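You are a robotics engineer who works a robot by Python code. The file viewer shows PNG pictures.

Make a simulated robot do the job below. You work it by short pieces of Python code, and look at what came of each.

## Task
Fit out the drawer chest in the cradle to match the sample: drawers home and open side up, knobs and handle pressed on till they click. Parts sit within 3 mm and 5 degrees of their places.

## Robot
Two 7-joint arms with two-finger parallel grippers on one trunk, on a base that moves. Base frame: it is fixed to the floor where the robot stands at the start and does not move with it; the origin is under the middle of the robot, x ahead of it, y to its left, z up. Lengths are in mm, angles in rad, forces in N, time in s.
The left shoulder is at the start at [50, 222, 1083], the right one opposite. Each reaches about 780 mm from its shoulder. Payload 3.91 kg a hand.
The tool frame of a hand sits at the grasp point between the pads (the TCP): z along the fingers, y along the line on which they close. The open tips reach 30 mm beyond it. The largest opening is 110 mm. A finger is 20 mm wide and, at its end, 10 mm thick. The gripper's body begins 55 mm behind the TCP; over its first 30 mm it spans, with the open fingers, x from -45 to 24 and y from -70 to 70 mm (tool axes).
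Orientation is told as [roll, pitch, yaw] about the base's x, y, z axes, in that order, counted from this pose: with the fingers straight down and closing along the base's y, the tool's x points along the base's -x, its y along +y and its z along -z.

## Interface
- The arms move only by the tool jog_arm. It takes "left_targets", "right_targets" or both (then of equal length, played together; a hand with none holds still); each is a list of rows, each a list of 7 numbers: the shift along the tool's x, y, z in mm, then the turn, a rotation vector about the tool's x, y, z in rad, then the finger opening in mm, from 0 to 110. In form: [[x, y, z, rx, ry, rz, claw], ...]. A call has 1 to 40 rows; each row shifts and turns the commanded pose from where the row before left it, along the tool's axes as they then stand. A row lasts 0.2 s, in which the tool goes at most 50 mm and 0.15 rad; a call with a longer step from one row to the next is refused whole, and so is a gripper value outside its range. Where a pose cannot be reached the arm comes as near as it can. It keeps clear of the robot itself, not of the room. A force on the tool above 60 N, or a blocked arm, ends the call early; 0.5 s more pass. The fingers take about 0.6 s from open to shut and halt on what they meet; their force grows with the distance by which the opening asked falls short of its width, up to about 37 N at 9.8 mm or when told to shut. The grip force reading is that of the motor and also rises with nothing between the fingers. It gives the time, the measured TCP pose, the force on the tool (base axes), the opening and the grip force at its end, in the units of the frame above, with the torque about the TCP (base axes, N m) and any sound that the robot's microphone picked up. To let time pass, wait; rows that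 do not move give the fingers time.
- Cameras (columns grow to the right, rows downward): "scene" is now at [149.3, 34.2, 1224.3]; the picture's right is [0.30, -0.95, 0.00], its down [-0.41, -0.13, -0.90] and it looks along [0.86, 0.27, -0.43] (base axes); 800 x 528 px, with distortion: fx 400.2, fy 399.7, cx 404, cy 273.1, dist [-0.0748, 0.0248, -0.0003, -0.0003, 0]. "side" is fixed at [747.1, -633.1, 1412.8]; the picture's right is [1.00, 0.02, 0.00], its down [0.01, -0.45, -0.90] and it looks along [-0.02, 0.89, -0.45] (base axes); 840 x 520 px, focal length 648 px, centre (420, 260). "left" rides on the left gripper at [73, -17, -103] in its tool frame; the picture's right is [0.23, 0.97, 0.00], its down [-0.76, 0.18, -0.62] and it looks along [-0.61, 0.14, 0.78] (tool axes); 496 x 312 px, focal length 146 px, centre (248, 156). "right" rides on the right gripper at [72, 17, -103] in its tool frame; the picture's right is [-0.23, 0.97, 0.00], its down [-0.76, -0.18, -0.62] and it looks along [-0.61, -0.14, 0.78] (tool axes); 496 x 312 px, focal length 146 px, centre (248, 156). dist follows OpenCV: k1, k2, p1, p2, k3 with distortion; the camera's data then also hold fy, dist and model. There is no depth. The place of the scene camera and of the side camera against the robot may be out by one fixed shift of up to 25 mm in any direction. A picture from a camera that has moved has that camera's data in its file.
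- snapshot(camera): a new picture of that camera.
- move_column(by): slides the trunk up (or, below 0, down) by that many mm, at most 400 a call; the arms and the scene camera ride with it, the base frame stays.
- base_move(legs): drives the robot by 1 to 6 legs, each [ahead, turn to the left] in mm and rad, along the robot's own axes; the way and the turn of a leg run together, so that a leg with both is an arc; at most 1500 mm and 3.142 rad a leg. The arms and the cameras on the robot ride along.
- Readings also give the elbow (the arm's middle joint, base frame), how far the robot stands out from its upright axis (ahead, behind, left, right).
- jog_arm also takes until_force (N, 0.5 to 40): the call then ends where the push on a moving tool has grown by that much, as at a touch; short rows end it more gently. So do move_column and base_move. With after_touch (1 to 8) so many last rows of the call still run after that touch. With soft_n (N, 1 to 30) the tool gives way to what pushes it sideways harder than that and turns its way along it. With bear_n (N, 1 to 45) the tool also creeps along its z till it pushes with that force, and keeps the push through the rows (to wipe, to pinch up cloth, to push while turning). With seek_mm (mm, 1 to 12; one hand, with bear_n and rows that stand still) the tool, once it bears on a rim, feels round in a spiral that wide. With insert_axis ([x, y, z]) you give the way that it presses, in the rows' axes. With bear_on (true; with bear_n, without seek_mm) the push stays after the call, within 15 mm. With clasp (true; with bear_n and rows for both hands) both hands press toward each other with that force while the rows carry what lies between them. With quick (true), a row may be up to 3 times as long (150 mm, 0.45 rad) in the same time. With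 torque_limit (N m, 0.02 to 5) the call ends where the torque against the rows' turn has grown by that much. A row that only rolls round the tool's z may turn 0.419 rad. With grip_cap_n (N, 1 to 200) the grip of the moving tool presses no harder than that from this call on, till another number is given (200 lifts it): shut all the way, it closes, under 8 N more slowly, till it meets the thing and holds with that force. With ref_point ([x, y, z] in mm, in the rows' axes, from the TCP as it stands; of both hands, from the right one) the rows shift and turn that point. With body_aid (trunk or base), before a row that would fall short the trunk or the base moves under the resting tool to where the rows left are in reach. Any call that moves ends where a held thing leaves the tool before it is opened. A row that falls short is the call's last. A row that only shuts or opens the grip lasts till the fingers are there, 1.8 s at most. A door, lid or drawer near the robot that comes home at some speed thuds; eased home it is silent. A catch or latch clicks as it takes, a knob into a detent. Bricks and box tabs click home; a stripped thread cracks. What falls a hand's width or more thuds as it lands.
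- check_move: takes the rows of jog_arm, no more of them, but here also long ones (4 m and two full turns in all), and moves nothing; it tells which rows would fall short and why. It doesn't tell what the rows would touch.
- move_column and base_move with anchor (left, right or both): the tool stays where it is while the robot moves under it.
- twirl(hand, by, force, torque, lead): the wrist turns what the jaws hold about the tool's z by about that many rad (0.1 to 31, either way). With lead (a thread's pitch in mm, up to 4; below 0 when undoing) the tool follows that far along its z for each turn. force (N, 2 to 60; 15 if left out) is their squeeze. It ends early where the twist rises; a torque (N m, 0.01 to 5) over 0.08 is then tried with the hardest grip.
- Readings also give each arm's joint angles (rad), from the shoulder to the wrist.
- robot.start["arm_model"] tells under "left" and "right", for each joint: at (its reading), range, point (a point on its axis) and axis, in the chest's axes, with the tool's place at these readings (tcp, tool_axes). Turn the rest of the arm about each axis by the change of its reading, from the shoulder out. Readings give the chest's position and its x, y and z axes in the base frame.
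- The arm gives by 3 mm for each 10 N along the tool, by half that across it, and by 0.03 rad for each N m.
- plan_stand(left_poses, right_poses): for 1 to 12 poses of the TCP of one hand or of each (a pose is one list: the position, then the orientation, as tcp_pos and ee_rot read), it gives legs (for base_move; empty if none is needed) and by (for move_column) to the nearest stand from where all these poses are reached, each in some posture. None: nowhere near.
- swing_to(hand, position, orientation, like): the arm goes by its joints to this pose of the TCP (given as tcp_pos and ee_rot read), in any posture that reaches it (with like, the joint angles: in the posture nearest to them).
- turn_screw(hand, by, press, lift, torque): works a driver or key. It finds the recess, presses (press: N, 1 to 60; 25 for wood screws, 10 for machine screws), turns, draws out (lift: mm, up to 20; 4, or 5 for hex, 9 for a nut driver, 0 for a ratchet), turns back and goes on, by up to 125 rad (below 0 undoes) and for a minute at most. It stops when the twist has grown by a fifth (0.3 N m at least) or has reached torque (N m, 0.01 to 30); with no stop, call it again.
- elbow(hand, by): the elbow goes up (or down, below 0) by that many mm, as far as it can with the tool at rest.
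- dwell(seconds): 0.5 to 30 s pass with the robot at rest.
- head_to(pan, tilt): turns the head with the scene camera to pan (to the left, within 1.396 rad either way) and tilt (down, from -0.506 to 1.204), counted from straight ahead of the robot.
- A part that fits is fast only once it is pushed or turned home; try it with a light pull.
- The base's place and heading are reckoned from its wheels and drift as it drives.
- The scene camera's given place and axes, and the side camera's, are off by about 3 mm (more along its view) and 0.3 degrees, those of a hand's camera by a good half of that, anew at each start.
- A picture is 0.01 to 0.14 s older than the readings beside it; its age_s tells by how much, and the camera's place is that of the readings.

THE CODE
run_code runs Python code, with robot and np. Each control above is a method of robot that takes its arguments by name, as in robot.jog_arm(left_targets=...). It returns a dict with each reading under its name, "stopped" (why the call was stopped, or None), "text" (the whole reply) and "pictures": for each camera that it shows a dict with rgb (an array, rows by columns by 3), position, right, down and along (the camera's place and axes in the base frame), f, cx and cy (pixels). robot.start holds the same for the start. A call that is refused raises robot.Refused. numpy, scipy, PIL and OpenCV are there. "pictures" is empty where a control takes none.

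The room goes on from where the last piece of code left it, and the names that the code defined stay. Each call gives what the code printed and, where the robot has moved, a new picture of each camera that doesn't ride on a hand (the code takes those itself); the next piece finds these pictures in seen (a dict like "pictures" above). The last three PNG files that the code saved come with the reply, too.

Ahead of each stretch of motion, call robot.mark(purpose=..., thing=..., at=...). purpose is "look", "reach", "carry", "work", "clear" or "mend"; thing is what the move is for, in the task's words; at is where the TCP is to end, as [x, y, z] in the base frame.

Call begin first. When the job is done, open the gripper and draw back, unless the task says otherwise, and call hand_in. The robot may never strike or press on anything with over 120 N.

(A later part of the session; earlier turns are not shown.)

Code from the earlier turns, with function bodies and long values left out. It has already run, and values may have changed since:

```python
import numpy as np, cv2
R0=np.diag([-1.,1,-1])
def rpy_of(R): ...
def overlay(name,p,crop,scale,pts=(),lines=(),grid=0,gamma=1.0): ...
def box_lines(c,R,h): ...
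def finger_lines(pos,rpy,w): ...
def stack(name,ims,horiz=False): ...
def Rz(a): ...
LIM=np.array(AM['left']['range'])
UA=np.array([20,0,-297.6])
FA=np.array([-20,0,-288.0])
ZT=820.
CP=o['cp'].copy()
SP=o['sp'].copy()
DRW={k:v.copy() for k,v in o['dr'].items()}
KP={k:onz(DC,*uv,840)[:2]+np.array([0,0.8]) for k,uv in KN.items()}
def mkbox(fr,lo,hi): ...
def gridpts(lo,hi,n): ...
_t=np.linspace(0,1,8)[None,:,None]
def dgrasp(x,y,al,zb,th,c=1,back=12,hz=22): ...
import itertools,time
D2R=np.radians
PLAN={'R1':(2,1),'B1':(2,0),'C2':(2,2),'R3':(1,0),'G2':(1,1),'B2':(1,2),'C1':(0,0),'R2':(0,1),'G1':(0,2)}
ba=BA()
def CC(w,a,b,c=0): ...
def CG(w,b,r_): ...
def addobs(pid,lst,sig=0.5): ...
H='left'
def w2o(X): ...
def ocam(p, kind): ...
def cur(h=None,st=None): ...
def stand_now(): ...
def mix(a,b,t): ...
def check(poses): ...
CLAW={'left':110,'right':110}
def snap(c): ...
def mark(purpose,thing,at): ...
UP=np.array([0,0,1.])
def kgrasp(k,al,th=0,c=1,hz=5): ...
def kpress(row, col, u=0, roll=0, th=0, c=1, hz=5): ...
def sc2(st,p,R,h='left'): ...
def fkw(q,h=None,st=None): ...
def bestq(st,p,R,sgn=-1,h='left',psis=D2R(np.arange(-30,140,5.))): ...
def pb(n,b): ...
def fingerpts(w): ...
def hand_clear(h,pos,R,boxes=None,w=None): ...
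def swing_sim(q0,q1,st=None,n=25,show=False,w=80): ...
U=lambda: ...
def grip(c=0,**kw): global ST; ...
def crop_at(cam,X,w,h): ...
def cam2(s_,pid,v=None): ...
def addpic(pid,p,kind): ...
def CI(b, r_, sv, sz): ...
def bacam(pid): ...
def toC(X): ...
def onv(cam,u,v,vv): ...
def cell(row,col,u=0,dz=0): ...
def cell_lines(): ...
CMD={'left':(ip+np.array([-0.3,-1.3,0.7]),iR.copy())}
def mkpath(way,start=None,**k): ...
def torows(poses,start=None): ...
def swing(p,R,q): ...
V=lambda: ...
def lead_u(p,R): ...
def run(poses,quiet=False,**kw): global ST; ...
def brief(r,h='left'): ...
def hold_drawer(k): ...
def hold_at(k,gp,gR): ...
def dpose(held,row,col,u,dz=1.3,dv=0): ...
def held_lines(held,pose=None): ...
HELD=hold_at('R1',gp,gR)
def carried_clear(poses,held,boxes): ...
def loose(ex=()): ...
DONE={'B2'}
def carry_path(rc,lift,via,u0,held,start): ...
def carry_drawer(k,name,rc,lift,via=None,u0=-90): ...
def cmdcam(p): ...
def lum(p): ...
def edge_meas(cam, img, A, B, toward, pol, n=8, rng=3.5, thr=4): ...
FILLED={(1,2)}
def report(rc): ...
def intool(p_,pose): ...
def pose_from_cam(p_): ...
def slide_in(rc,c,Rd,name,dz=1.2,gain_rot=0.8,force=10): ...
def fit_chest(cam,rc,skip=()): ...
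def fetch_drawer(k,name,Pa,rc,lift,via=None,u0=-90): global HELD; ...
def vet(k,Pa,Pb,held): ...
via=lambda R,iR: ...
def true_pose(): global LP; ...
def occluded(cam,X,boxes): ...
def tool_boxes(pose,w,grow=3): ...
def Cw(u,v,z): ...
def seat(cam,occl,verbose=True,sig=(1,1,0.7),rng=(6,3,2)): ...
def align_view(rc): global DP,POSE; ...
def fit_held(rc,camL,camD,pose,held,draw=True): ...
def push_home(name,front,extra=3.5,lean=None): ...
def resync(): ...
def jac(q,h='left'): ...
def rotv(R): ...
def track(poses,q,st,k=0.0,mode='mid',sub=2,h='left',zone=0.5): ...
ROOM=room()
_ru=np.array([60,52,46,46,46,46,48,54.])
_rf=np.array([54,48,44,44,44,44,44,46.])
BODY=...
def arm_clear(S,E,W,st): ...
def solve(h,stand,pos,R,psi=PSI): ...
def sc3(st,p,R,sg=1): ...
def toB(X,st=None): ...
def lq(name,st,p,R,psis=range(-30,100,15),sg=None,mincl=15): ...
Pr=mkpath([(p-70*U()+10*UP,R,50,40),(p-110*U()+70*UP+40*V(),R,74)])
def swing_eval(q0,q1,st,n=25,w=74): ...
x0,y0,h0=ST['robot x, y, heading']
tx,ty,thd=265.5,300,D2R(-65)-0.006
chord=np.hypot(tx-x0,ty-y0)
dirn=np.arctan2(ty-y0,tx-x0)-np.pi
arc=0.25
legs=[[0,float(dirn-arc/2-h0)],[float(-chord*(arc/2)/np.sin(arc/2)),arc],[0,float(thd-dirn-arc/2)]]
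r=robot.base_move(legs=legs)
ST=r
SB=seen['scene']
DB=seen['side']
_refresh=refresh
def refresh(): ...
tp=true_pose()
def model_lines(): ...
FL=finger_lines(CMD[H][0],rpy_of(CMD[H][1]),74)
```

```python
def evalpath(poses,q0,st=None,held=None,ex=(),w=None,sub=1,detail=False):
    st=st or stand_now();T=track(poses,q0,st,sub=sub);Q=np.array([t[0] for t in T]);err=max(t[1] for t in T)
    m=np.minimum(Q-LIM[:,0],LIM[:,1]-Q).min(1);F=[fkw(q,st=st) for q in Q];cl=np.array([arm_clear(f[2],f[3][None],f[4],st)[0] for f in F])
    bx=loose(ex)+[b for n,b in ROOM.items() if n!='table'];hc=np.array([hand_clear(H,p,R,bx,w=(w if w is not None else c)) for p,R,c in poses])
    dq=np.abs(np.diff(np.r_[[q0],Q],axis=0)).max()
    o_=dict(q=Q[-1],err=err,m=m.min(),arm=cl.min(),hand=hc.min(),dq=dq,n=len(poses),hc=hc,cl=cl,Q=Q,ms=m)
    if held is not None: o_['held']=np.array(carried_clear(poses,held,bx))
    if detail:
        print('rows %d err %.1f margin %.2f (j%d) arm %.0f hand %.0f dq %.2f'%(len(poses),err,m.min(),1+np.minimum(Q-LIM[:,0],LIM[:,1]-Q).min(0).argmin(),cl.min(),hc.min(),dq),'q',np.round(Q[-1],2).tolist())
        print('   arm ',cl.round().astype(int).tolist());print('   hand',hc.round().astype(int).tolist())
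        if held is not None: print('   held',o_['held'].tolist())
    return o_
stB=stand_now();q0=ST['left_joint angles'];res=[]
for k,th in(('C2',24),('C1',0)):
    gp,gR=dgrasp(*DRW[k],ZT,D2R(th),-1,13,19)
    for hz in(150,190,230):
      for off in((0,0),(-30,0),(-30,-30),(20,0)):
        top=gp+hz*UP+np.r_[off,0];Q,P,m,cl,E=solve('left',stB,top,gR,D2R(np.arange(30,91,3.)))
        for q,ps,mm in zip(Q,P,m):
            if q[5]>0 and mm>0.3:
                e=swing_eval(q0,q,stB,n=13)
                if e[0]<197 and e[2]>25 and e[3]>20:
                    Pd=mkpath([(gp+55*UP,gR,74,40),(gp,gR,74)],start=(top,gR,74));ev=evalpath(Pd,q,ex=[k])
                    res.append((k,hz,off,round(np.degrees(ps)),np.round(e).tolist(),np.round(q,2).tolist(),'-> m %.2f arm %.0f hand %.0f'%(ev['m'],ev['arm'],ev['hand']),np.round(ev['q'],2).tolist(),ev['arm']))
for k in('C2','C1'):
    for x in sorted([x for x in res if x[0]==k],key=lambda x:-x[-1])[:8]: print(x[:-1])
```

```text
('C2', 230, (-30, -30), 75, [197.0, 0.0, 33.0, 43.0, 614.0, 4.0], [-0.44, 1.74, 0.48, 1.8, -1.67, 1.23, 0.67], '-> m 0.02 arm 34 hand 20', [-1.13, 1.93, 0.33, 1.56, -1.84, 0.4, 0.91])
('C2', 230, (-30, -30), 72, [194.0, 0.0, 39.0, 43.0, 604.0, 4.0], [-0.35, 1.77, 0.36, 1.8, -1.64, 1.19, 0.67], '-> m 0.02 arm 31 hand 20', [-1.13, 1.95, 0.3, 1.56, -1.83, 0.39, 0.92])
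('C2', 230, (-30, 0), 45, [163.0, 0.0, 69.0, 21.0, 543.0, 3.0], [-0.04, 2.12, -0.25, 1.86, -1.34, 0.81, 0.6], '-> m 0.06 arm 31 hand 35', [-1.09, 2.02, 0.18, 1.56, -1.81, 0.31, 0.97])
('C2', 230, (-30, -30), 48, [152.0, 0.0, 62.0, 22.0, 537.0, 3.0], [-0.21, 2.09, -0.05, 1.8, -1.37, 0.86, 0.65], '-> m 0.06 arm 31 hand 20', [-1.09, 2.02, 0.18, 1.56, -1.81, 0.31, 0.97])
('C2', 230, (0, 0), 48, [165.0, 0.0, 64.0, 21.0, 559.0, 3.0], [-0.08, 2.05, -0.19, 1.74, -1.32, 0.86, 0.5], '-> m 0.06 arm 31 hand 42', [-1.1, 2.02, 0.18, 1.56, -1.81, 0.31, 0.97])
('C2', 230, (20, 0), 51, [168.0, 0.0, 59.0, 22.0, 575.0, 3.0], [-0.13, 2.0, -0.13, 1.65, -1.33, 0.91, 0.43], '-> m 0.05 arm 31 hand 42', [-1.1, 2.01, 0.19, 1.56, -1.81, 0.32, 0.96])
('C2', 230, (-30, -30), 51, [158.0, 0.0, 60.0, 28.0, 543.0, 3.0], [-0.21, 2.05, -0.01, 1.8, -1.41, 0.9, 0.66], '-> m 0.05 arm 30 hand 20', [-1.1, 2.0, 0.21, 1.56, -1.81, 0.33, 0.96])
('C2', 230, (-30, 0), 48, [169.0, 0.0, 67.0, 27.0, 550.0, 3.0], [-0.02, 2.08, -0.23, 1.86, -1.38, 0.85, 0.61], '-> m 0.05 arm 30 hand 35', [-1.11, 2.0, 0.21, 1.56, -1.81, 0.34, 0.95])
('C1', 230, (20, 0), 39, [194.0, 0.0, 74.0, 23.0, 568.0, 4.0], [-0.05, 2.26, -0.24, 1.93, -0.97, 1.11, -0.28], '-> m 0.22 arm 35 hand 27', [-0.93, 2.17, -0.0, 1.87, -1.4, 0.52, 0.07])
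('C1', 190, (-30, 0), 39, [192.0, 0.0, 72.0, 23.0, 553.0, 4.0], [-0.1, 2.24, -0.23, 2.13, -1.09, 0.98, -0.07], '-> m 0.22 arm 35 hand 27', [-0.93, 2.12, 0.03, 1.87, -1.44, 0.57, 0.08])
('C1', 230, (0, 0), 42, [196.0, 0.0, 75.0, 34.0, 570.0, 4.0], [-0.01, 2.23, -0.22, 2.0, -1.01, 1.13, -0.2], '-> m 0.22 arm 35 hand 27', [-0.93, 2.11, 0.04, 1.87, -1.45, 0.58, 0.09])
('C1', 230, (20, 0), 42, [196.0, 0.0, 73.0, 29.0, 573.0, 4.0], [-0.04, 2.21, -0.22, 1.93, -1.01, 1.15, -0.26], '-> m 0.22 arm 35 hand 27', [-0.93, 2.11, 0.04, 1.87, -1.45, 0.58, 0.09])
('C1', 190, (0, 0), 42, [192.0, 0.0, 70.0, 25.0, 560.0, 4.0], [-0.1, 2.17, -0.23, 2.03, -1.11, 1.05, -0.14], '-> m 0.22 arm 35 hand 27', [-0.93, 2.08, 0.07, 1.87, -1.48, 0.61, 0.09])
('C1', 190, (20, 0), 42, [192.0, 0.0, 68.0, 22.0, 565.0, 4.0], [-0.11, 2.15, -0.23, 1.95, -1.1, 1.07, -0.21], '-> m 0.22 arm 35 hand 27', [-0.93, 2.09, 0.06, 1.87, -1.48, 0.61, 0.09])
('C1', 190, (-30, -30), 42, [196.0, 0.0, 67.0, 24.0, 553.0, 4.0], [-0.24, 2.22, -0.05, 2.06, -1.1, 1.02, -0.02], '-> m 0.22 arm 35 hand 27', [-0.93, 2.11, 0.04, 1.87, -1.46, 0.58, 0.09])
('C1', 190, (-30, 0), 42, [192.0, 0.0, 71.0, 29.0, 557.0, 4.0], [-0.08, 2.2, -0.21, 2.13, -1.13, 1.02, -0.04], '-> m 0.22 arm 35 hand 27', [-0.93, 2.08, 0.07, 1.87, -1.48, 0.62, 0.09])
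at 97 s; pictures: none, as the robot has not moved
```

```python
def bR(ax,a):
    c,s_=np.cos(a),np.sin(a);R=np.zeros(a.shape+(3,3));i,j=[(1,2),(2,0),(0,1)][ax];R[...,ax,ax]=1;R[...,i,i]=c;R[...,j,j]=c;R[...,i,j]=-s_;R[...,j,i]=s_;return R
S_L=np.array([50,222.2,0])
def bjac(q):
    n=len(q);A=np.zeros((n,7,3));A[:,0,1]=-1;R=bR(1,-q[:,0]);A[:,1]=R[:,:,0];R=R@bR(0,q[:,1]);A[:,2]=R[:,:,2];R=R@bR(2,q[:,2]);E=S_L+R@UA
    A[:,3]=-R[:,:,1];R=R@bR(1,-q[:,3]);W=E+R@FA;A[:,4]=R[:,:,2];R=R@bR(2,q[:,4]);A[:,5]=-R[:,:,1];R=R@bR(1,-q[:,5]);A[:,6]=R[:,:,2];R=R@bR(2,q[:,6])@R0
    p=W+190*R[:,:,2];P=np.stack([np.broadcast_to(S_L,E.shape)]*3+[E]+[W]*3,1)
    return p,R,np.concatenate([np.cross(A,p[:,None]-P)/300,A],2).transpose(0,2,1),E,W
def brotv(R):
    v=np.stack([R[...,2,1]-R[...,1,2],R[...,0,2]-R[...,2,0],R[...,1,0]-R[...,0,1]],-1)/2;n=np.linalg.norm(v,axis=-1,keepdims=True)
    return v*np.arctan2(n,(np.trace(R,axis1=-2,axis2=-1)[...,None]-1)/2)/np.maximum(n,1e-9)
def btrack(P,R,q0,st):
    B=Rz(st[2]);T=np.array([st[0],st[1],st[3]]);Pl=(P-T)@B;Rl=B.T@R;n,N=P.shape[:2];q=np.broadcast_to(np.array(q0,float),(n,7)).copy()
    Q=np.zeros((n,N,7));Es=np.zeros((n,N,3));Ws=np.zeros((n,N,3));er=np.zeros((n,N))
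    for i in range(N):
        for it in range(4):
            p,Rc,J,E,W=bjac(q);e=np.concatenate([(Pl[:,i]-p)/300,brotv(Rl[:,i]@Rc.transpose(0,2,1))],1)
            if it==3:break
            dq=(J.transpose(0,2,1)@np.linalg.solve(J@J.transpose(0,2,1)+3e-4*np.eye(6),e[...,None]))[...,0]
            q=np.clip(q+dq*(0.5 if it==0 else 1),LIM[:,0]+0.02,LIM[:,1]-0.02)
        Q[:,i]=q;Es[:,i]=E@B.T+T;Ws[:,i]=W@B.T+T;er[:,i]=np.linalg.norm(e,axis=1)*300
    return Q,Es,Ws,er
def fsd(P,boxes,cap=90):
    sh=P.shape[:-1];P=P.reshape(-1,3).astype(np.float32);out=np.full(len(P),cap,np.float32)
    for c,R,hh in boxes:
        ix=np.nonzero(P[:,2]<c[2]+hh[2]+cap)[0];d=P[ix]-c.astype(np.float32);k=(d[:,0]**2+d[:,1]**2)<(np.hypot(hh[0],hh[1])+cap)**2;ix=ix[k]
        q=np.abs(d[k]@R.astype(np.float32))-hh.astype(np.float32);out[ix]=np.minimum(out[ix],np.sqrt((np.maximum(q,0)**2).sum(1))+np.minimum(q.max(1),0))
    return out.reshape(sh)
_a=np.linspace(0,2*np.pi,8,endpoint=False)
HPS=np.r_[gridpts((-24,-57,-102),(24,57,-55),(2,5,2)),gridpts((-45,-17,-94),(-45,17,-60),(1,2,2)),gridpts((58,-35,-126),(90,1,-94),(2,2,2)),np.c_[42*np.cos(_a),42*np.sin(_a),np.full(8,-135)]]
def minrot(a,b):
    v=np.cross(a,b);c=(a*b).sum(-1);K=np.zeros(v.shape+(3,));K[...,0,1]=-v[...,2];K[...,0,2]=v[...,1];K[...,1,0]=v[...,2];K[...,1,2]=-v[...,0];K[...,2,0]=-v[...,1];K[...,2,1]=v[...,0]
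    return np.eye(3)+K+K@K/(1+c)[...,None,None]
from math import comb
def sstep(t,a,b):
    x=np.clip((t[None]-a[:,None])/np.maximum(b-a,0.25)[:,None],0,1);return x*x*(3-2*x)*0.5+0.5*x
def genpath(X,A,B,dA,dB,wind,N):
    # X: a,b,P2(3),P3(3),t0,t1,z-bulge(3),r0,r1
    n=len(X);t=np.linspace(0,1,N+1)[1:];ones=np.ones((n,1))
    C=np.stack([A[0]*ones,A[0]+dA*np.abs(X[:,:1]),X[:,2:5],X[:,5:8],B[0]+dB*np.abs(X[:,1:2]),B[0]*ones],1)
    P=np.einsum('tk,nkd->ntd',np.array([[comb(5,k)*x**k*(1-x)**(5-k) for k in range(6)] for x in t]),C)
    c01=lambda a,b:(np.clip(a,0,0.7),np.clip(b,np.clip(a,0,0.7)+0.27,0.97))
    s1=sstep(t,*c01(X[:,8],X[:,9]))[...,None];zA,zB=A[1][:,2],B[1][:,2];z=zA*(1-s1)+zB*s1+4*s1*(1-s1)*X[:,None,10:13];z/=np.linalg.norm(z,axis=-1,keepdims=True)
    D=(minrot(zA,zB)@A[1]).T@B[1];ph=np.arctan2(D[1,0],D[0,0])+2*np.pi*wind
    return P,minrot(np.broadcast_to(zA,z.shape),z)@A[1]@bR(2,ph*sstep(t,*c01(X[:,13],X[:,14])))
def twist(A,B):
    D=(minrot(A[1][:,2],B[1][:,2])@A[1]).T@B[1];return np.arctan2(D[1,0],D[0,0])
def obstacles(ex=()): return loose(ex)+[b for n,b in ROOM.items() if n not in('wall',)]
def optimise(A,B,dA,dB,q0,pts,ex=(),wind=0,tail=(),init=None,iters=9,n=160,N=30,need=22,seed=0,qgoal=None,verbose=True,armneed=32):
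    st=stand_now();rng=np.random.default_rng(seed);bx=obstacles(ex);fixed=[b for k,b in ROOM.items()];Sw=Rz(st[2])@S_L+[st[0],st[1],st[3]];rr=np.r_[_ru,_rf]
    cA=fsd(A[0]+pts@A[1].T,bx).min();cB=fsd(B[0]+pts@B[1].T,bx).min()
    v1,v2=init if init is not None else (A[0]+(B[0]-A[0])*0.3+dA*110,A[0]+(B[0]-A[0])*0.7+dB*110)
    mu=np.r_[90,90,v1,v2,0.1,0.85,0,0,0,0.1,0.85];sg=np.r_[45,45,[75]*6,0.12,0.12,[0.17]*3,0.12,0.12];best=None
    for it in range(iters):
        X=mu+sg*rng.standard_normal((n,15));X[0]=mu
        if best is not None: X[1]=best['x']
        X[:,:2]=np.maximum(X[:,:2],25)
        P,R=genpath(X,A,B,dA,dB,wind,N);Pt,Rt=P,R
        if len(tail): Pt=np.concatenate([P,np.broadcast_to(np.array([x[0] for x in tail]),(n,len(tail),3))],1);Rt=np.concatenate([R,np.broadcast_to(np.array([x[1] for x in tail]),(n,len(tail),3,3))],1)
        Q,E,W,er=btrack(Pt,Rt,q0,st)
        m=np.minimum(Q-LIM[:,0],LIM[:,1]-Q);m[...,3]=np.minimum(m[...,3],Q[...,3]-0.2);m=m.min(2);sing=np.abs(Q[...,5])
        tt=_t[None];ap=np.concatenate([Sw+(E[:,:,None]-Sw)*tt,E[:,:,None]+(W-E)[:,:,None]*tt],2)
        ac=(fsd(ap[:,:,5:],fixed,120)-rr[5:]).min(2);ac=np.minimum(ac,(fsd((ap[:,:,5:]-np.array([st[0],st[1],st[3]]))@Rz(st[2]),BODY,120)-rr[5:]).min(2))
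        hc=fsd(P[:,:,None]+pts@R.transpose(0,1,3,2),bx,50).min(2)
        req=np.minimum(need,np.minimum(cA+0.3*np.linalg.norm(P-A[0],axis=2),cB+0.3*np.linalg.norm(P-B[0],axis=2)))-1.5
        P0=np.concatenate([np.broadcast_to(A[0],(n,1,3)),P],1);R0_=np.concatenate([np.broadcast_to(A[1],(n,1,3,3)),R],1);Q0=np.concatenate([np.broadcast_to(np.array(q0,float),(n,1,7)),Q],1)
        dp=np.linalg.norm(np.diff(P0,axis=1),axis=2)/42;da=np.linalg.norm(brotv(R0_[:,1:]@R0_[:,:-1].transpose(0,1,3,2)),axis=2)/0.135;dq=np.abs(np.diff(Q0,axis=1)).max(2)
        T=np.maximum(np.maximum(dp,da),dq[:,:N]/0.2).sum(1)+0.4*dp.sum(1)+0.3*da.sum(1)
        mq=min(0.25,np.minimum(np.array(q0)-LIM[:,0],LIM[:,1]-np.array(q0)).min())
        cost=T+150*np.maximum(0,np.where(np.arange(m.shape[1])<4,mq,0.25)-m).max(1)+1.2*np.maximum(0,armneed-ac).max(1)+2.5*np.maximum(0,req-hc).max(1)+0.3*np.maximum(0,req-hc).mean(1)+2*np.minimum(er.max(1),60)+100*np.maximum(0,0.3-sing).max(1)
        if qgoal is not None: cost=cost+qgoal(Q[:,-1])
        o_=np.argsort(cost);i=o_[0]
        if best is None or cost[i]<=best['cost']: best=dict(cost=cost[i],x=X[i].copy(),T=T[i],m=m[i].min(),arm=ac[i].min(),hand=(hc[i]-req[i]).min(),err=er[i].max(),q=Q[i,N-1],qend=Q[i,-1],sing=sing[i].min(),args=(A,B,dA,dB,wind))
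        el=X[o_[:max(8,n//8)]];mu=el.mean(0);sg=0.35*sg+0.75*el.std(0)
    if verbose: print('cost %.0f T %.0f margin %.2f arm %.0f hand slack %.0f err %.1f |q6| %.2f'%tuple(best[k] for k in('cost','T','m','arm','hand','err','sing')),np.round(best['qend'],2).tolist())
    return best
def rows_of(best,c0,c1,v=42,w=0.135,slow_end=4,cspan=(0.1,0.6)):
    A=best['args'][0];P,R=genpath(best['x'][None],*best['args'],200);t=np.clip((np.linspace(0,1,201)-cspan[0])/(cspan[1]-cspan[0]),0,1)
    dense=[(A[0],A[1],c0)]+[(P[0,i],R[0,i],c0+(c1-c0)*t[i+1]) for i in range(200)]
    c=np.r_[0,np.cumsum([max(np.linalg.norm(b[0]-a[0])/v,np.linalg.norm(rotv(a[1].T@b[1]))/w,1e-9) for a,b in zip(dense,dense[1:])])];n=1
    while True:
        k=np.arange(n);sp=np.minimum(1,np.minimum((k+1)/2.6,(n-k)/slow_end))
        if sp.sum()>=c[-1]:break
        n+=1
    out=[]
    for x in np.cumsum(sp)/sp.sum()*c[-1]:
        i=max(min(np.searchsorted(c,x),len(c)-1),1);out.append(mix(dense[i-1],dense[i],np.clip((x-c[i-1])/(c[i]-c[i-1]),0,1)))
    return out
def pts_open(w): return np.r_[HPS,fingerpts(w)]
def pts_drawer(held): return np.r_[HPS,fingerpts(56),held[0]+gridpts((-40,-28,0),(47,28,42),(3,2,2))@held[1].T]
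t0=time.time()
for th in(22,):
    gp,gR=dgrasp(*DRW['C2'],ZT,D2R(th),-1,13,19);print('twist',twist(CMD[H],(gp,gR)))
    b1=optimise(CMD[H],(gp,gR),UP,UP,q0,pts_open(74),['C2']);print(time.time()-t0)
    h_=hold_at('C2',gp,gR);ipose=dpose(h_,2,2,-90)
    b2=optimise((gp,gR),ipose,UP,-U(),b1['q'],pts_drawer(h_),['C2'],tail=[(ipose[0]+d*U(),ipose[1]) for d in(30,65)],init=(np.array([760,150,1020.]),np.array([520,60,960.])))
```

```text
twist 0.06808255159866695
cost 20 T 16 margin 0.27 arm 28 hand slack 2 err 0.0 |q6| 0.65 [1.5, 1.37, -2.11, 1.53, 1.28, -0.65, -2.43]
1.5162160396575928
cost 21 T 21 margin 0.31 arm 32 hand slack 2 err 0.0 |q6| 0.69 [1.54, 0.47, -1.88, 1.24, 1.28, -1.37, -1.2]
at 97 s; pictures: none, as the robot has not moved
```

```python
def plan_drawer(k,th,c,A,dA,q0,winds=(0,),back=13,hz=19,u0=-90,init1=None,init2=None,verbose=True):
    gp,gR=dgrasp(*DRW[k],ZT,D2R(th),c,back,hz);h_=hold_at(k,gp,gR);ipose=dpose(h_,*PLAN[k],u0);out=[]
    for wd in winds:
        b1=optimise(A,(gp,gR),dA,UP,q0,pts_open(74),[k],wind=wd,verbose=verbose,init=init1)
        if b1['cost']>150: continue
        tw=twist((gp,gR),ipose)
        for w2 in (0,-int(np.sign(tw))) if abs(tw)>1.4 else (0,):
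            b2=optimise((gp,gR),ipose,UP,-U(),b1['q'],pts_drawer(h_),[k],wind=w2,tail=[(ipose[0]+d*U(),ipose[1]) for d in(30,65)],init=init2,verbose=verbose)
            out.append((b1['cost']+b2['cost'],b1,b2,h_,ipose))
    return min(out,key=lambda x:x[0]) if out else None
A1=(ipose[0]+66*U(),ipose[1]);q1=b2['qend'];DONE.add('C2')
for k,th,c,wn in(('C1',4,-1,(0,)),('C1',-8,-1,(0,1,-1)),('C1',-14,1,(0,)),('R2',-5,-1,(0,)),('R3',6,-1,(0,))):
    g=dgrasp(*DRW[k],ZT,D2R(th),c,13,19);print(k,th,c,'hand',round(hand_clear(H,*g,w=74)),round(hand_clear(H,*g,[b for n,b in ROOM.items() if n!='table'],w=74)),'twist %.2f'%twist(A1,g))
    plan_drawer(k,th,c,A1,-U(),q1,wn,init1=(np.array([600,-20,1100.]),g[0]*[1,1,0]+[-60,-40,1180]) if k!='C1' else None,init2=(g[0]*[1,1,0]+[-30,-30,1200],np.array([560,40,1120.])) if k!='C1' else None)
DONE.discard('C2')
```

```text
C1 4 -1 hand 14 14 twist 1.51
cost 134 T 23 margin 0.02 arm 15 hand slack 2 err 28.2 |q6| 0.90 [1.93, 1.43, -2.55, 1.9, 1.39, -0.9, -2.98]
cost 25 T 24 margin 0.07 arm 35 hand slack 2 err 0.0 |q6| 1.10 [2.01, 0.92, -2.15, 1.72, 1.74, -1.34, -1.34]
cost 218 T 63 margin 0.02 arm 34 hand slack 1 err 931.7 |q6| 1.09 [1.7, 0.99, -1.72, 1.72, 1.57, -1.54, -1.32]
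C1 -8 -1 hand 9 9 twist 1.55
cost 96 T 23 margin 0.02 arm 47 hand slack 1 err 19.3 |q6| 1.03 [1.87, 1.23, -2.54, 1.8, 1.53, -1.03, -2.98]
cost 26 T 26 margin 0.04 arm 66 hand slack 2 err 0.0 |q6| 1.20 [2.04, 0.91, -2.24, 1.58, 2.01, -1.29, -1.56]
cost 217 T 62 margin 0.02 arm 50 hand slack 2 err 937.7 |q6| 1.05 [1.59, 1.01, -1.58, 1.58, 1.72, -1.57, -1.48]
cost 246 T 91 margin 0.02 arm 48 hand slack 1 err 941.5 |q6| 1.02 [1.88, 1.22, -2.55, 1.8, 1.54, -1.02, -2.98]
cost 207 T 52 margin 0.02 arm 36 hand slack 1 err 73.9 |q6| 1.12 [1.65, 1.3, -2.25, 1.8, 1.46, -1.12, 2.98]
C1 -14 1 hand 15 15 twist -1.57
cost 20 T 20 margin 0.46 arm 33 hand slack 2 err 0.0 |q6| 1.31 [1.36, 1.26, -1.89, 1.73, 1.43, -1.31, 0.08]
cost 18 T 18 margin 0.47 arm 35 hand slack 2 err 0.0 |q6| 1.32 [1.63, 1.0, -1.65, 1.5, 1.85, -1.54, 1.58]
cost 204 T 49 margin 0.02 arm 35 hand slack 2 err 505.9 |q6| 1.31 [1.18, 0.94, -0.99, 1.5, 1.57, -1.8, -2.98]
R2 -5 -1 hand 17 41 twist -0.45
cost 24 T 24 margin 0.38 arm 43 hand slack 1 err 0.0 |q6| 1.02 [1.54, 1.68, -2.11, 1.52, 1.7, -1.02, -1.83]
cost 20 T 20 margin 0.37 arm 45 hand slack 1 err 0.0 |q6| 1.05 [1.68, 0.79, -1.72, 1.35, 1.75, -1.51, -1.5]
R3 6 -1 hand 17 69 twist -1.52
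cost 31 T 31 margin 0.32 arm 52 hand slack 2 err 0.0 |q6| 1.09 [1.71, 1.85, -2.24, 1.31, 1.58, -1.09, -1.01]
cost 27 T 27 margin 0.33 arm 55 hand slack 2 err 0.0 |q6| 1.11 [1.67, 0.97, -1.84, 1.73, 1.49, -1.41, -1.28]
cost 209 T 55 margin 0.02 arm 66 hand slack -0 err 691.6 |q6| 1.20 [1.58, 0.98, -1.72, 1.74, 1.46, -1.45, 2.98]
at 97 s; pictures: none, as the robot has not moved
```

```python
def go_drawer(k,name,th,c,dA,back=13,hz=19,init1=None,init2=None,u0=-90,dry=False):
    global HELD,PLANNED
    q0=ST['left_joint angles'];res=plan_drawer(k,th,c,CMD[H],dA,q0,back=back,hz=hz,u0=u0,init1=init1,init2=init2);_,b1,b2,h_,ipose=res
    Pa=rows_of(b1,CLAW[H],74,cspan=(0.15,0.6));Pb=rows_of(b2,0,0)
    e1=evalpath(Pa,q0,ex=[k],detail=True);e2=evalpath(Pb,e1['q'],held=h_,ex=[k],w=56,detail=True);ok=check(Pa)and check(Pa+Pb)
    PLANNED=(k,name,Pa,b2)
    return ok and e1['err']<2 and e2['err']<2
def do_drawer():
    global HELD
    k,name,Pa,b2=PLANNED;mark('reach',name,Pa[-1][0]);r=run(Pa)
    if r['stopped']: return False
    grip(0);tp=true_pose();tp=((tp[0]+cur()[0]+CMD[H][0])/3,tp[1]);print('   true-cmd at grasp',tp[0]-CMD[H][0]);HELD=hold_at(k,*tp)
    overlay('b.png',ocam(LP,'left'),(150,0,370,190),4.5,lines=held_lines(HELD,pose_from_cam(LP)),gamma=0.7)
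    if not 52<ST['left_grip_width']<58: return False
    A,B,dA,dB,wd=b2['args'];b=dict(b2);b['args']=(CMD[H],dpose(HELD,*PLAN[k],-90),dA,dB,wd)
    mark('carry',name,dpose(HELD,*PLAN[k],-27)[0]);r=run(rows_of(b,0,0));return not r['stopped']
ok=go_drawer('C2','cream drawer',22,-1,UP,init2=(np.array([760,150,1020.]),np.array([520,60,960.])));print(ok)
```

```text
cost 20 T 16 margin 0.27 arm 28 hand slack 2 err 0.0 |q6| 0.65 [1.5, 1.37, -2.11, 1.53, 1.28, -0.65, -2.43]
cost 21 T 21 margin 0.31 arm 32 hand slack 2 err 0.0 |q6| 0.69 [1.54, 0.47, -1.88, 1.24, 1.28, -1.37, -1.2]
rows 14 err 0.0 margin 0.28 (j4) arm 28 hand 24 dq 0.16 q [1.5, 1.37, -2.11, 1.53, 1.28, -0.64, -2.43]
   arm  [124, 130, 138, 141, 128, 112, 93, 71, 51, 36, 32, 29, 30, 28]
   hand [109, 83, 51, 36, 42, 35, 26, 24, 29, 31, 31, 37, 40, 41]
rows 15 err 0.0 margin 0.31 (j6) arm 35 hand 32 dq 0.25 q [1.54, 0.4, -1.88, 1.35, 1.27, -1.44, -1.02]
   arm  [35, 45, 55, 69, 85, 95, 108, 118, 123, 114, 107, 101, 98, 97, 97]
   hand [38, 32, 32, 43, 32, 36, 40, 42, 57, 68, 71, 66, 59, 51, 44]
   held [49, 41, 23, 25, 27, 33, 28, 18, 30, 38, 38, 32, 22, 12, 4]
check: every row is in reach
check: every row is in reach
True
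at 97 s; pictures: scene, side
```

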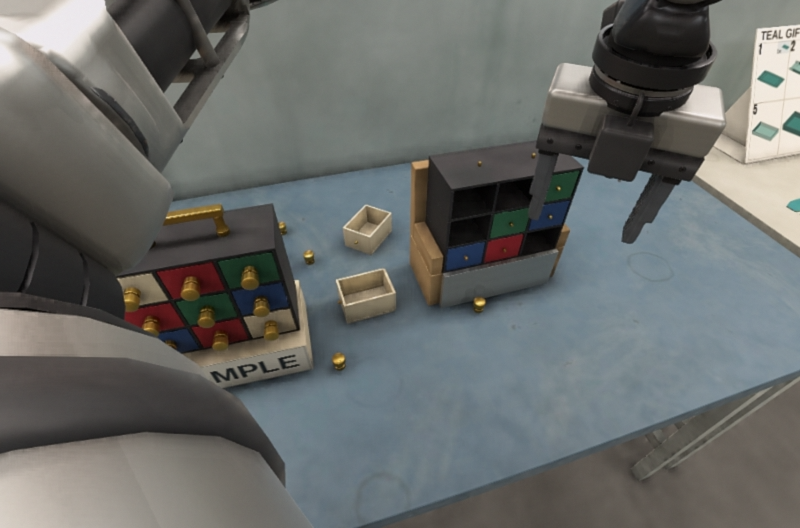

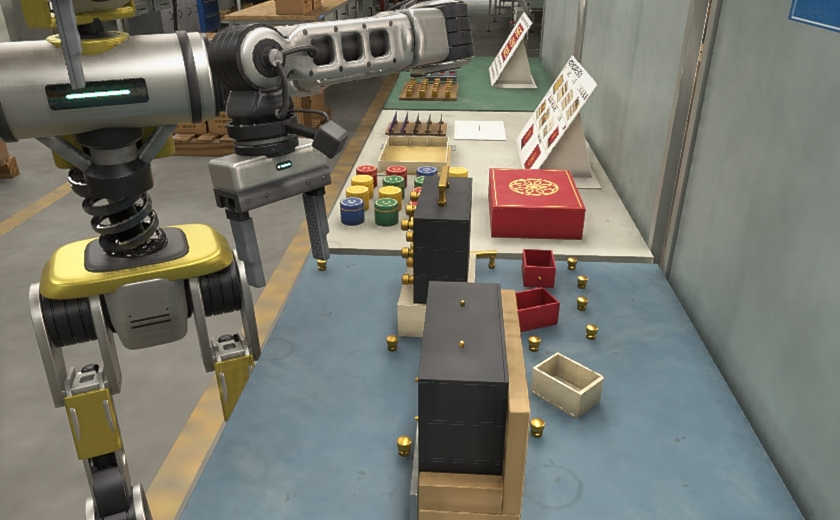

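```python
def pts_open(w):
    F=np.array([[x,sg*(w/2+t),z] for x in(-10,10) for sg in(-1,1) for t,z in((0,30),(10,30),(0,10),(15,0),(15,-25),(15,-50))],float);return np.r_[HPS,F]
def pts_drawer(held): return np.r_[HPS,fingerpts(56),held[0]+gridpts((-40,-28,0),(47,28,42),(4,3,2))@held[1].T]
def plan_drawer(k,th,c,A,dA,q0,winds=(0,),back=13,hz=19,u0=-90,init1=None,init2=None,verbose=True):
    gp,gR=dgrasp(*DRW[k],ZT,D2R(th),c,back,hz);h_=hold_at(k,gp,gR);ipose=dpose(h_,*PLAN[k],u0)
    b1=min((optimise(A,(gp,gR),dA,UP,q0,pts_open(78),[],verbose=verbose,init=init1,need=32,seed=sd_,iters=12) for sd_ in(0,1)),key=lambda b:b['cost'])
    b2=min((optimise((gp,gR),ipose,UP,-U(),b1['q'],pts_drawer(h_),[k],tail=[(ipose[0]+d*U(),ipose[1]) for d in(30,65)],init=init2,verbose=verbose,need=32,seed=sd_,iters=12) for sd_ in(0,1)),key=lambda b:b['cost'])
    return 0,b1,b2,h_,ipose
def go_drawer(k,name,th,c,dA,back=13,hz=19,init1=None,init2=None,u0=-90):
    global HELD,PLANNED
    q0=ST['left_joint angles'];_,b1,b2,h_,ipose=plan_drawer(k,th,c,CMD[H],dA,q0,back=back,hz=hz,u0=u0,init1=init1,init2=init2)
    Pa=rows_of(b1,CLAW[H],78,cspan=(0.15,0.6),v=38,slow_end=5);Pb=rows_of(b2,0,0,v=38)
    e1=evalpath(Pa,q0,detail=True);e2=evalpath(Pb,e1['q'],held=h_,ex=[k],w=56,detail=True);ok=check(Pa)and check(Pa+Pb)
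    print('last rows',[np.round(p[0]-Pa[-1][0]).tolist() for p in Pa[-6:-1]]);PLANNED=(k,name,Pa,b2)
    return ok and e1['err']<2 and e2['err']<2
def do_drawer():
    global HELD
    k,name,Pa,b2=PLANNED;mark('reach',name,Pa[-1][0]);r=run(Pa)
    if r['stopped']: return False
    grip(0);tp=true_pose();tp=((tp[0]+cur()[0]+CMD[H][0])/3,tp[1]);print('   true-cmd at grasp',tp[0]-CMD[H][0]);HELD=hold_at(k,*tp)
    overlay('b.png',ocam(LP,'left'),(150,0,370,190),4.5,lines=held_lines(HELD,pose_from_cam(LP)),gamma=0.7)
    if not 52<ST['left_grip_width']<58: return False
    A,B,dA,dB,wd=b2['args'];b=dict(b2);b['args']=(CMD[H],dpose(HELD,*PLAN[k],-90),dA,dB,wd)
    mark('carry',name,dpose(HELD,*PLAN[k],-27)[0]);r=run(rows_of(b,0,0,v=38));return not r['stopped']
ok=go_drawer('C2','cream drawer',22,-1,UP,init2=(np.array([760,150,1020.]),np.array([520,60,960.])));print(ok)
```

```text
cost 34 T 18 margin 0.33 arm 28 hand slack -5 err 0.0 |q6| 0.65 [1.49, 1.37, -2.1, 1.53, 1.28, -0.65, -2.43]
cost 33 T 17 margin 0.25 arm 28 hand slack -5 err 0.0 |q6| 0.64 [1.51, 1.36, -2.12, 1.53, 1.28, -0.64, -2.43]
cost 22 T 22 margin 0.33 arm 39 hand slack 1 err 0.0 |q6| 0.74 [1.56, 0.46, -1.92, 1.24, 1.3, -1.36, -1.19]
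cost 22 T 22 margin 0.34 arm 34 hand slack 2 err 0.0 |q6| 0.71 [1.55, 0.46, -1.91, 1.24, 1.3, -1.36, -1.19]
rows 17 err 0.0 margin 0.25 (j4) arm 28 hand 11 dq 0.14 q [1.52, 1.36, -2.14, 1.53, 1.28, -0.64, -2.43]
   arm  [124, 131, 139, 147, 136, 124, 118, 114, 109, 95, 80, 68, 58, 48, 38, 31, 28]
   hand [113, 94, 70, 58, 60, 44, 34, 46, 56, 46, 46, 45, 44, 19, 11, 11, 11]
rows 18 err 0.0 margin 0.34 (j4) arm 37 hand 33 dq 0.19 q [1.56, 0.39, -1.92, 1.35, 1.3, -1.42, -1.01]
   arm  [37, 47, 55, 64, 75, 87, 98, 110, 119, 126, 125, 117, 110, 104, 99, 96, 96, 96]
   hand [39, 33, 33, 40, 40, 42, 46, 53, 48, 58, 71, 80, 84, 81, 73, 62, 52, 44]
   held [50, 45, 31, 32, 36, 39, 42, 35, 27, 38, 49, 54, 57, 52, 40, 26, 13, 4]
check: every row is in reach
check: every row is in reach
last rows [[-28.0, 17.0, 100.0], [-13.0, 10.0, 69.0], [-5.0, 5.0, 42.0], [-1.0, 1.0, 21.0], [-0.0, 0.0, 7.0]]
True
at 97 s; pictures: scene, side
```

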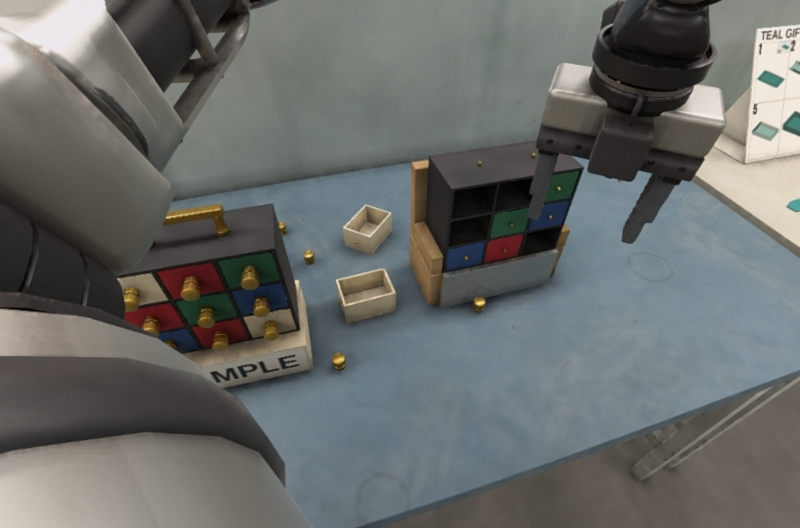

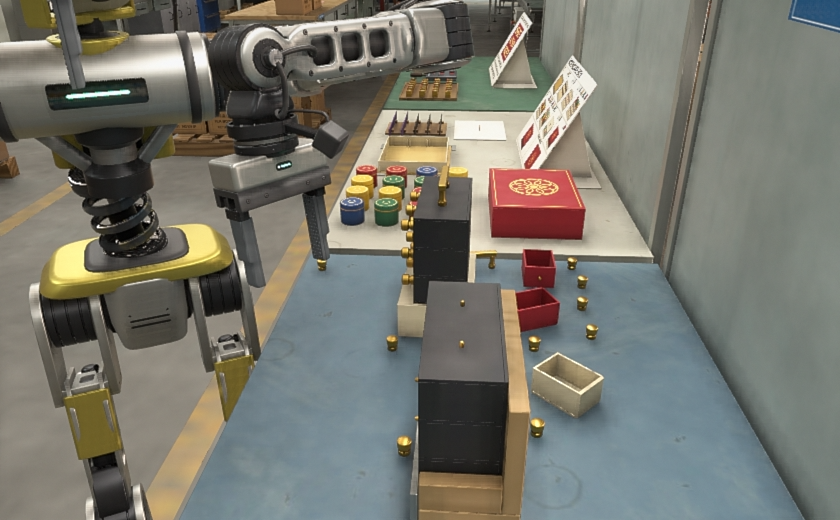

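```python
ok=do_drawer();print(ok)
if ok: c,Rd=align_view((2,2))
```

```text
t 101.1 | tcp_pos [926.9, 117.1, 865.3] | force [-0.6, -0.6, -0.4] | grip_width 78.6 | joint angles [1.468, 1.365, -2.075, 1.527, 1.281, -0.649, -2.443] | elbow [799.8, 389.5, 1207.9]
   reading-cmd [ 1.5  1.3 -0.4] 0.007
t 102.0 | tcp_pos [927.3, 117.6, 865.3] | force [0.0, 0.1, 0.0] | grip_width 55.6 | joint angles [1.468, 1.367, -2.075, 1.527, 1.281, -0.648, -2.443] | elbow [799.5, 394.0, 1203.7]
   >>  {'left_mean force': [0.18, 0.04, -0.09]}
   true-cmd at grasp [ 0.5  0.7 -0. ]
t 106.0 | tcp_pos [657.1, -122.5, 940.1] | force [0.6, 0.2, -0.3] | grip_width 55.6 | joint angles [1.557, 0.396, -1.897, 1.356, 1.292, -1.433, -1.021] | elbow [708.6, 126.4, 1211.0]
   reading-cmd [-0.6  0.1 -0.5] 0.002
True
camera seated by [ 1.   0.6 -0.2] n 35 rms 0.65
true-cmd [ 1.   0.  -0.2] cam-true [-0.6 -0.2  0.7] read-true [-1.6  0.1 -0.3] model centre - cell [-49.    0.2   1. ]
edge resid [(0, 10, 0.05), (1, 10, 0.12), (2, 10, 0.01), (3, 10, 0.35), (4, 10, -0.07), (5, 10, -0.07), (6, 10, -0.41)]
centre [-48.3  -0.5   1.2] rear [-8.3 -0.6  1. ] front [-88.3  -0.3   1.4] rot mrad [-6.1 -4.5 -4.2]
held fit-model [0.8 0.6 0.1]
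at 106 s; pictures: scene, side, b.png, a.png
```

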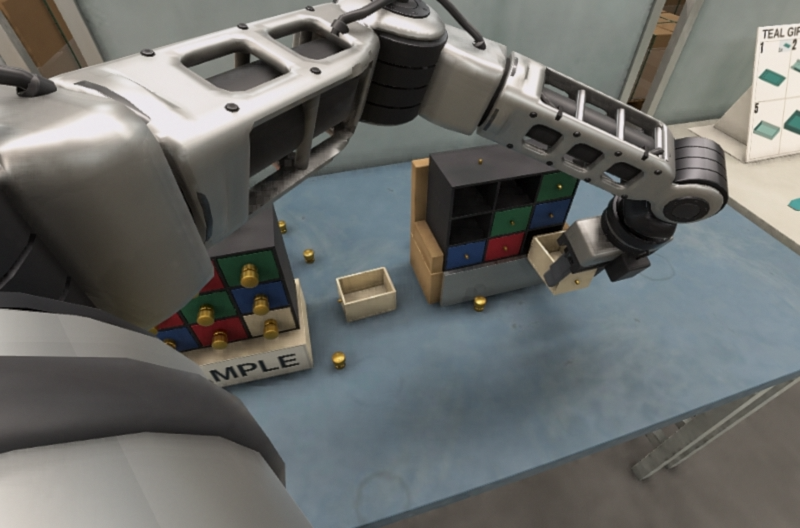

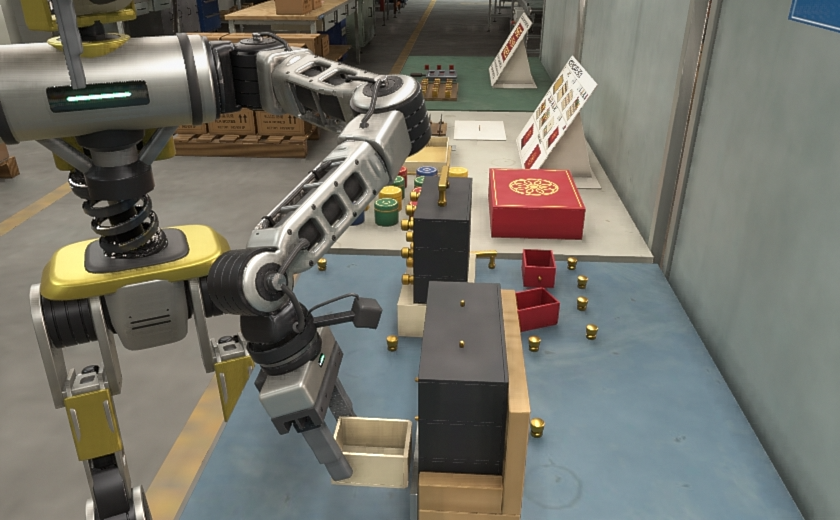

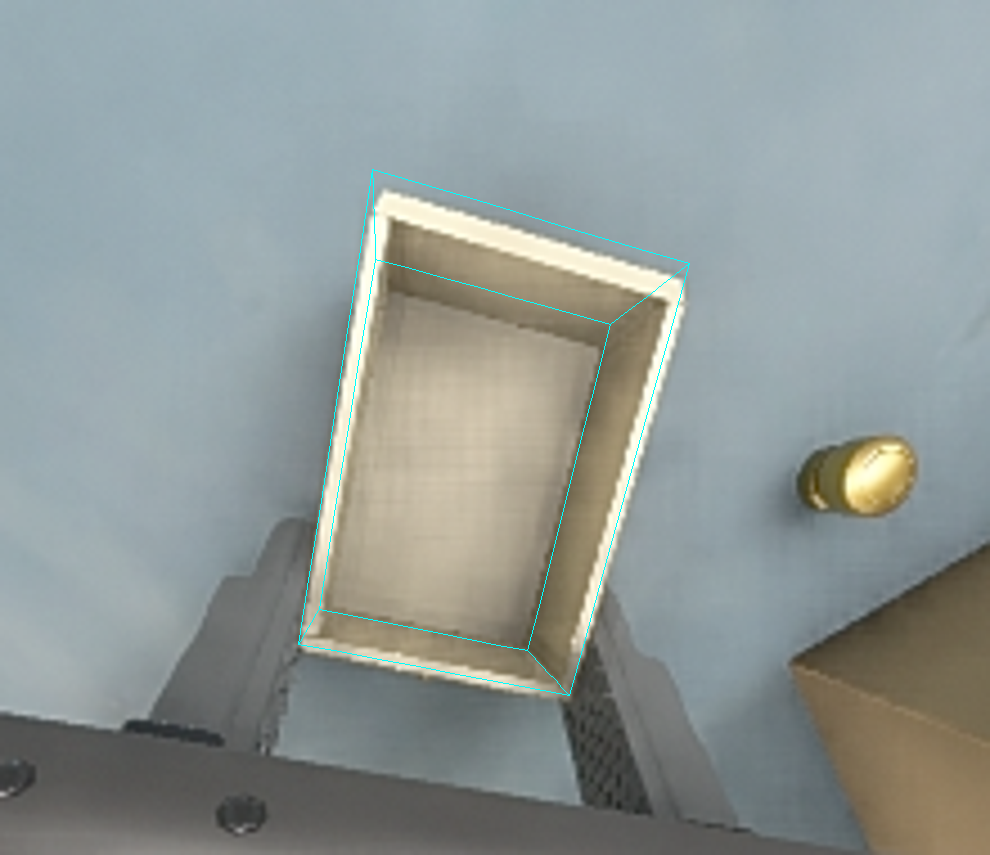

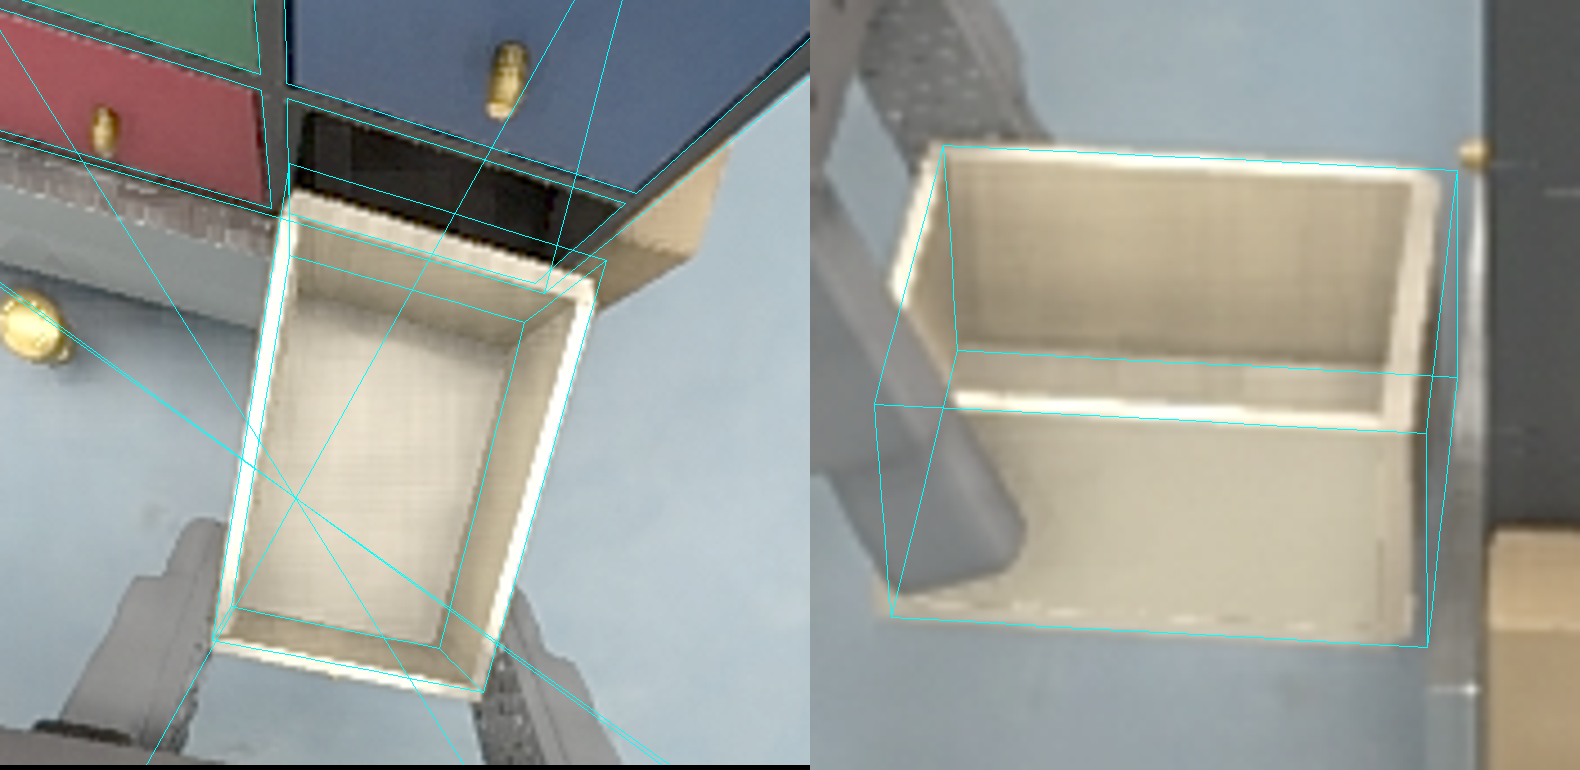

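```python
r,front=slide_in((2,2),c,Rd,'cream drawer',gain_rot=0.6);print(front)
if not r['stopped']:
    push_home('cream drawer',front-2.5);DONE.add('C2');FILLED.add((2,2))
ROOM['pins']=mkbox(CP,(-8,-66,910),(0,66,1014))
g=dgrasp(*DRW['R3'],ZT,D2R(6),-1,12,22)
ok=go_drawer('R3','red drawer',6,-1,-U(),back=12,hz=22,init1=(np.array([600,-20,1100.]),g[0]*[1,1,0]+[-60,-40,1180]),init2=(g[0]*[1,1,0]+[-30,-30,1200],np.array([560,40,1120.])));print(ok)
```

```text
t 109.2 | tcp_pos [720.9, -124.4, 939.7] | force [0.0, -1.0, -0.4] | grip_width 55.6 | joint angles [1.571, 0.471, -1.923, 1.265, 1.307, -1.363, -1.175] | elbow [723.4, 142.5, 1205.4]
   reading-cmd [ 0.9  1.5 -0.8] 0.002
-25.758370687114223
t 113.7 | tcp_pos [724.8, -124.8, 939.3] | force [-1.9, -0.7, -0.3] | grip_width 23.5 | joint angles [1.559, 0.478, -1.906, 1.248, 1.299, -1.363, -1.197] | elbow [723.9, 145.2, 1207.3]
   >> stopped in row 8 (left hand): the force on the tool changed by as much as was asked; the commanded pose now lies on the row's line, as far along as the tool got {}
   reading-cmd [ 0.1  1.4 -1.2] 0.005
   finger edge at u = -0.9 / -0.5
cost 40 T 32 margin 0.30 arm 50 hand slack -3 err 0.0 |q6| 1.17 [1.83, 1.88, -2.27, 1.32, 1.51, -1.17, -1.01]
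cost 39 T 34 margin 0.25 arm 49 hand slack -2 err 0.0 |q6| 1.18 [1.86, 1.89, -2.28, 1.32, 1.49, -1.18, -1.01]
cost 26 T 26 margin 0.32 arm 53 hand slack 1 err 0.0 |q6| 1.20 [1.74, 0.95, -1.92, 1.73, 1.54, -1.38, -1.27]
cost 29 T 29 margin 0.28 arm 56 hand slack 0 err 0.0 |q6| 1.22 [1.66, 0.96, -1.81, 1.73, 1.5, -1.43, -1.28]
rows 27 err 0.0 margin 0.25 (j6) arm 49 hand 7 dq 0.18 q [1.86, 1.89, -2.28, 1.32, 1.49, -1.18, -1.01]
   arm  [88, 102, 106, 114, 124, 133, 142, 139, 131, 123, 121, 122, 125, 127, 130, 131, 132, 134, 132, 127, 119, 107, 92, 73, 60, 52, 49]
   hand [7, 32, 51, 57, 53, 51, 47, 51, 63, 77, 95, 105, 87, 74, 71, 70, 67, 65, 66, 70, 72, 71, 55, 26, 11, 11, 11]
rows 20 err 0.0 margin 0.34 (j3) arm 55 hand 32 dq 0.14 q [1.75, 0.88, -1.92, 1.89, 1.52, -1.39, -1.05]
   arm  [55, 67, 78, 82, 85, 90, 93, 97, 103, 108, 111, 116, 121, 131, 137, 140, 135, 131, 132, 131]
   hand [32, 45, 50, 64, 66, 59, 55, 47, 34, 35, 54, 60, 43, 32, 42, 66, 79, 66, 59, 58]
   held [27, 32, 23, 42, 56, 68, 76, 58, 50, 47, 46, 51, 45, 41, 33, 21, 32, 28, 11, 2]
check: every row is in reach
check: every row is in reach
last rows [[-1.0, -20.0, 110.0], [0.0, -9.0, 74.0], [0.0, -3.0, 45.0], [0.0, -1.0, 22.0], [0.0, -0.0, 7.0]]
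True
at 114 s; pictures: scene, side
```

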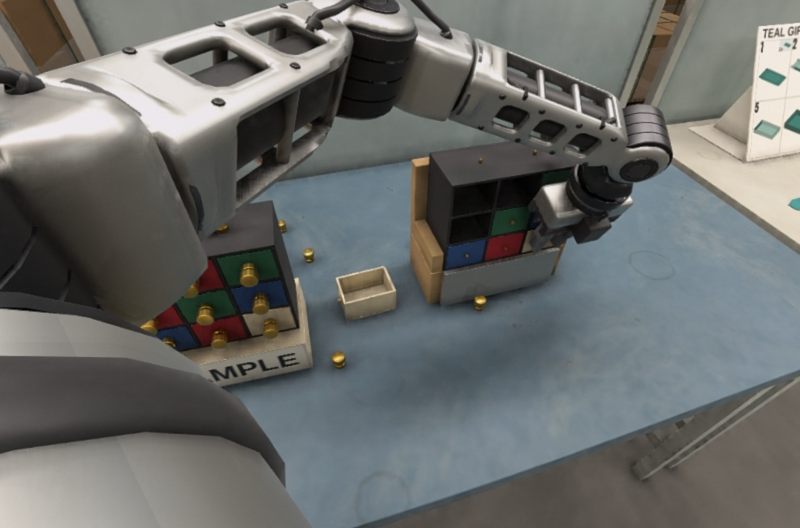

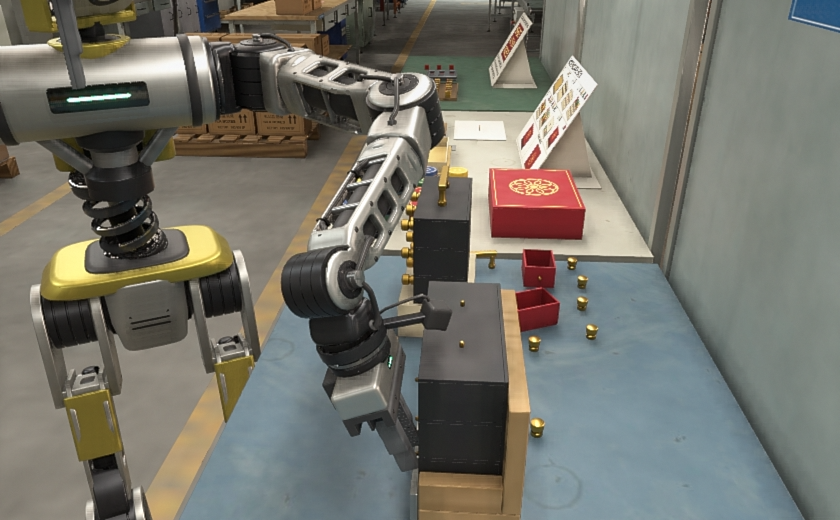

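```python
HND=np.r_[w2o([822,499,0])[:2],np.arctan2(8,80)-0.0164];_loose=loose
def loose(ex=()):
    L=_loose(ex)
    if 'handle' not in ex and 'handle' not in DONE: L.append((np.r_[HND[:2],ZT+18],Rz(HND[2]),np.array([52,8,18.])))
    return L
ok=do_drawer();print(ok);LR3=LP
if ok: c,Rd=align_view((1,0))
```

```text
t 119.5 | tcp_pos [964.2, 416.9, 871.3] | force [0.3, -0.6, -0.3] | grip_width 78.1 | joint angles [1.81, 1.876, -2.267, 1.318, 1.515, -1.155, -1.007] | elbow [741.9, 523.9, 1190.9]
   reading-cmd [0.9 0.6 0.6] 0.007
t 120.4 | tcp_pos [964.1, 417.0, 871.1] | force [0.4, 0.4, 0.0] | grip_width 55.6 | joint angles [1.81, 1.876, -2.269, 1.316, 1.517, -1.155, -1.007] | elbow [741.9, 523.9, 1190.9]
   >>  {'left_mean force': [-0.26, -0.2, 0.05]}
   true-cmd at grasp [0.6 0.2 0.4]
t 124.8 | tcp_pos [672.5, 1.6, 993.4] | force [-0.8, 0.1, -1.2] | grip_width 55.6 | joint angles [1.723, 0.885, -1.908, 1.894, 1.497, -1.389, -1.044] | elbow [789.2, 250.4, 1249.3]
   reading-cmd [-0.2  0.9 -0.6] 0.003
True
true-cmd [-0.4  0.4 -0.8] cam-true [-0.3  0.5 -0.2] read-true [0.3 0.5 0.2] model centre - cell [-50.5   0.2   0.4]
edge resid [(0, 10, -0.0), (1, 10, 0.01), (2, 10, 0.01), (3, 10, 0.1), (4, 10, -0.3), (5, 10, -0.28), (6, 10, -0.08)]
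centre [-49.    0.6   0.7] rear [-9.   0.9  0.7] front [-89.    0.2   0.7] rot mrad [-0.8  0.5  8.7]
held fit-model [ 1.5 -0.4 -0.1]
at 125 s; pictures: scene, side, b.png, a.png
```

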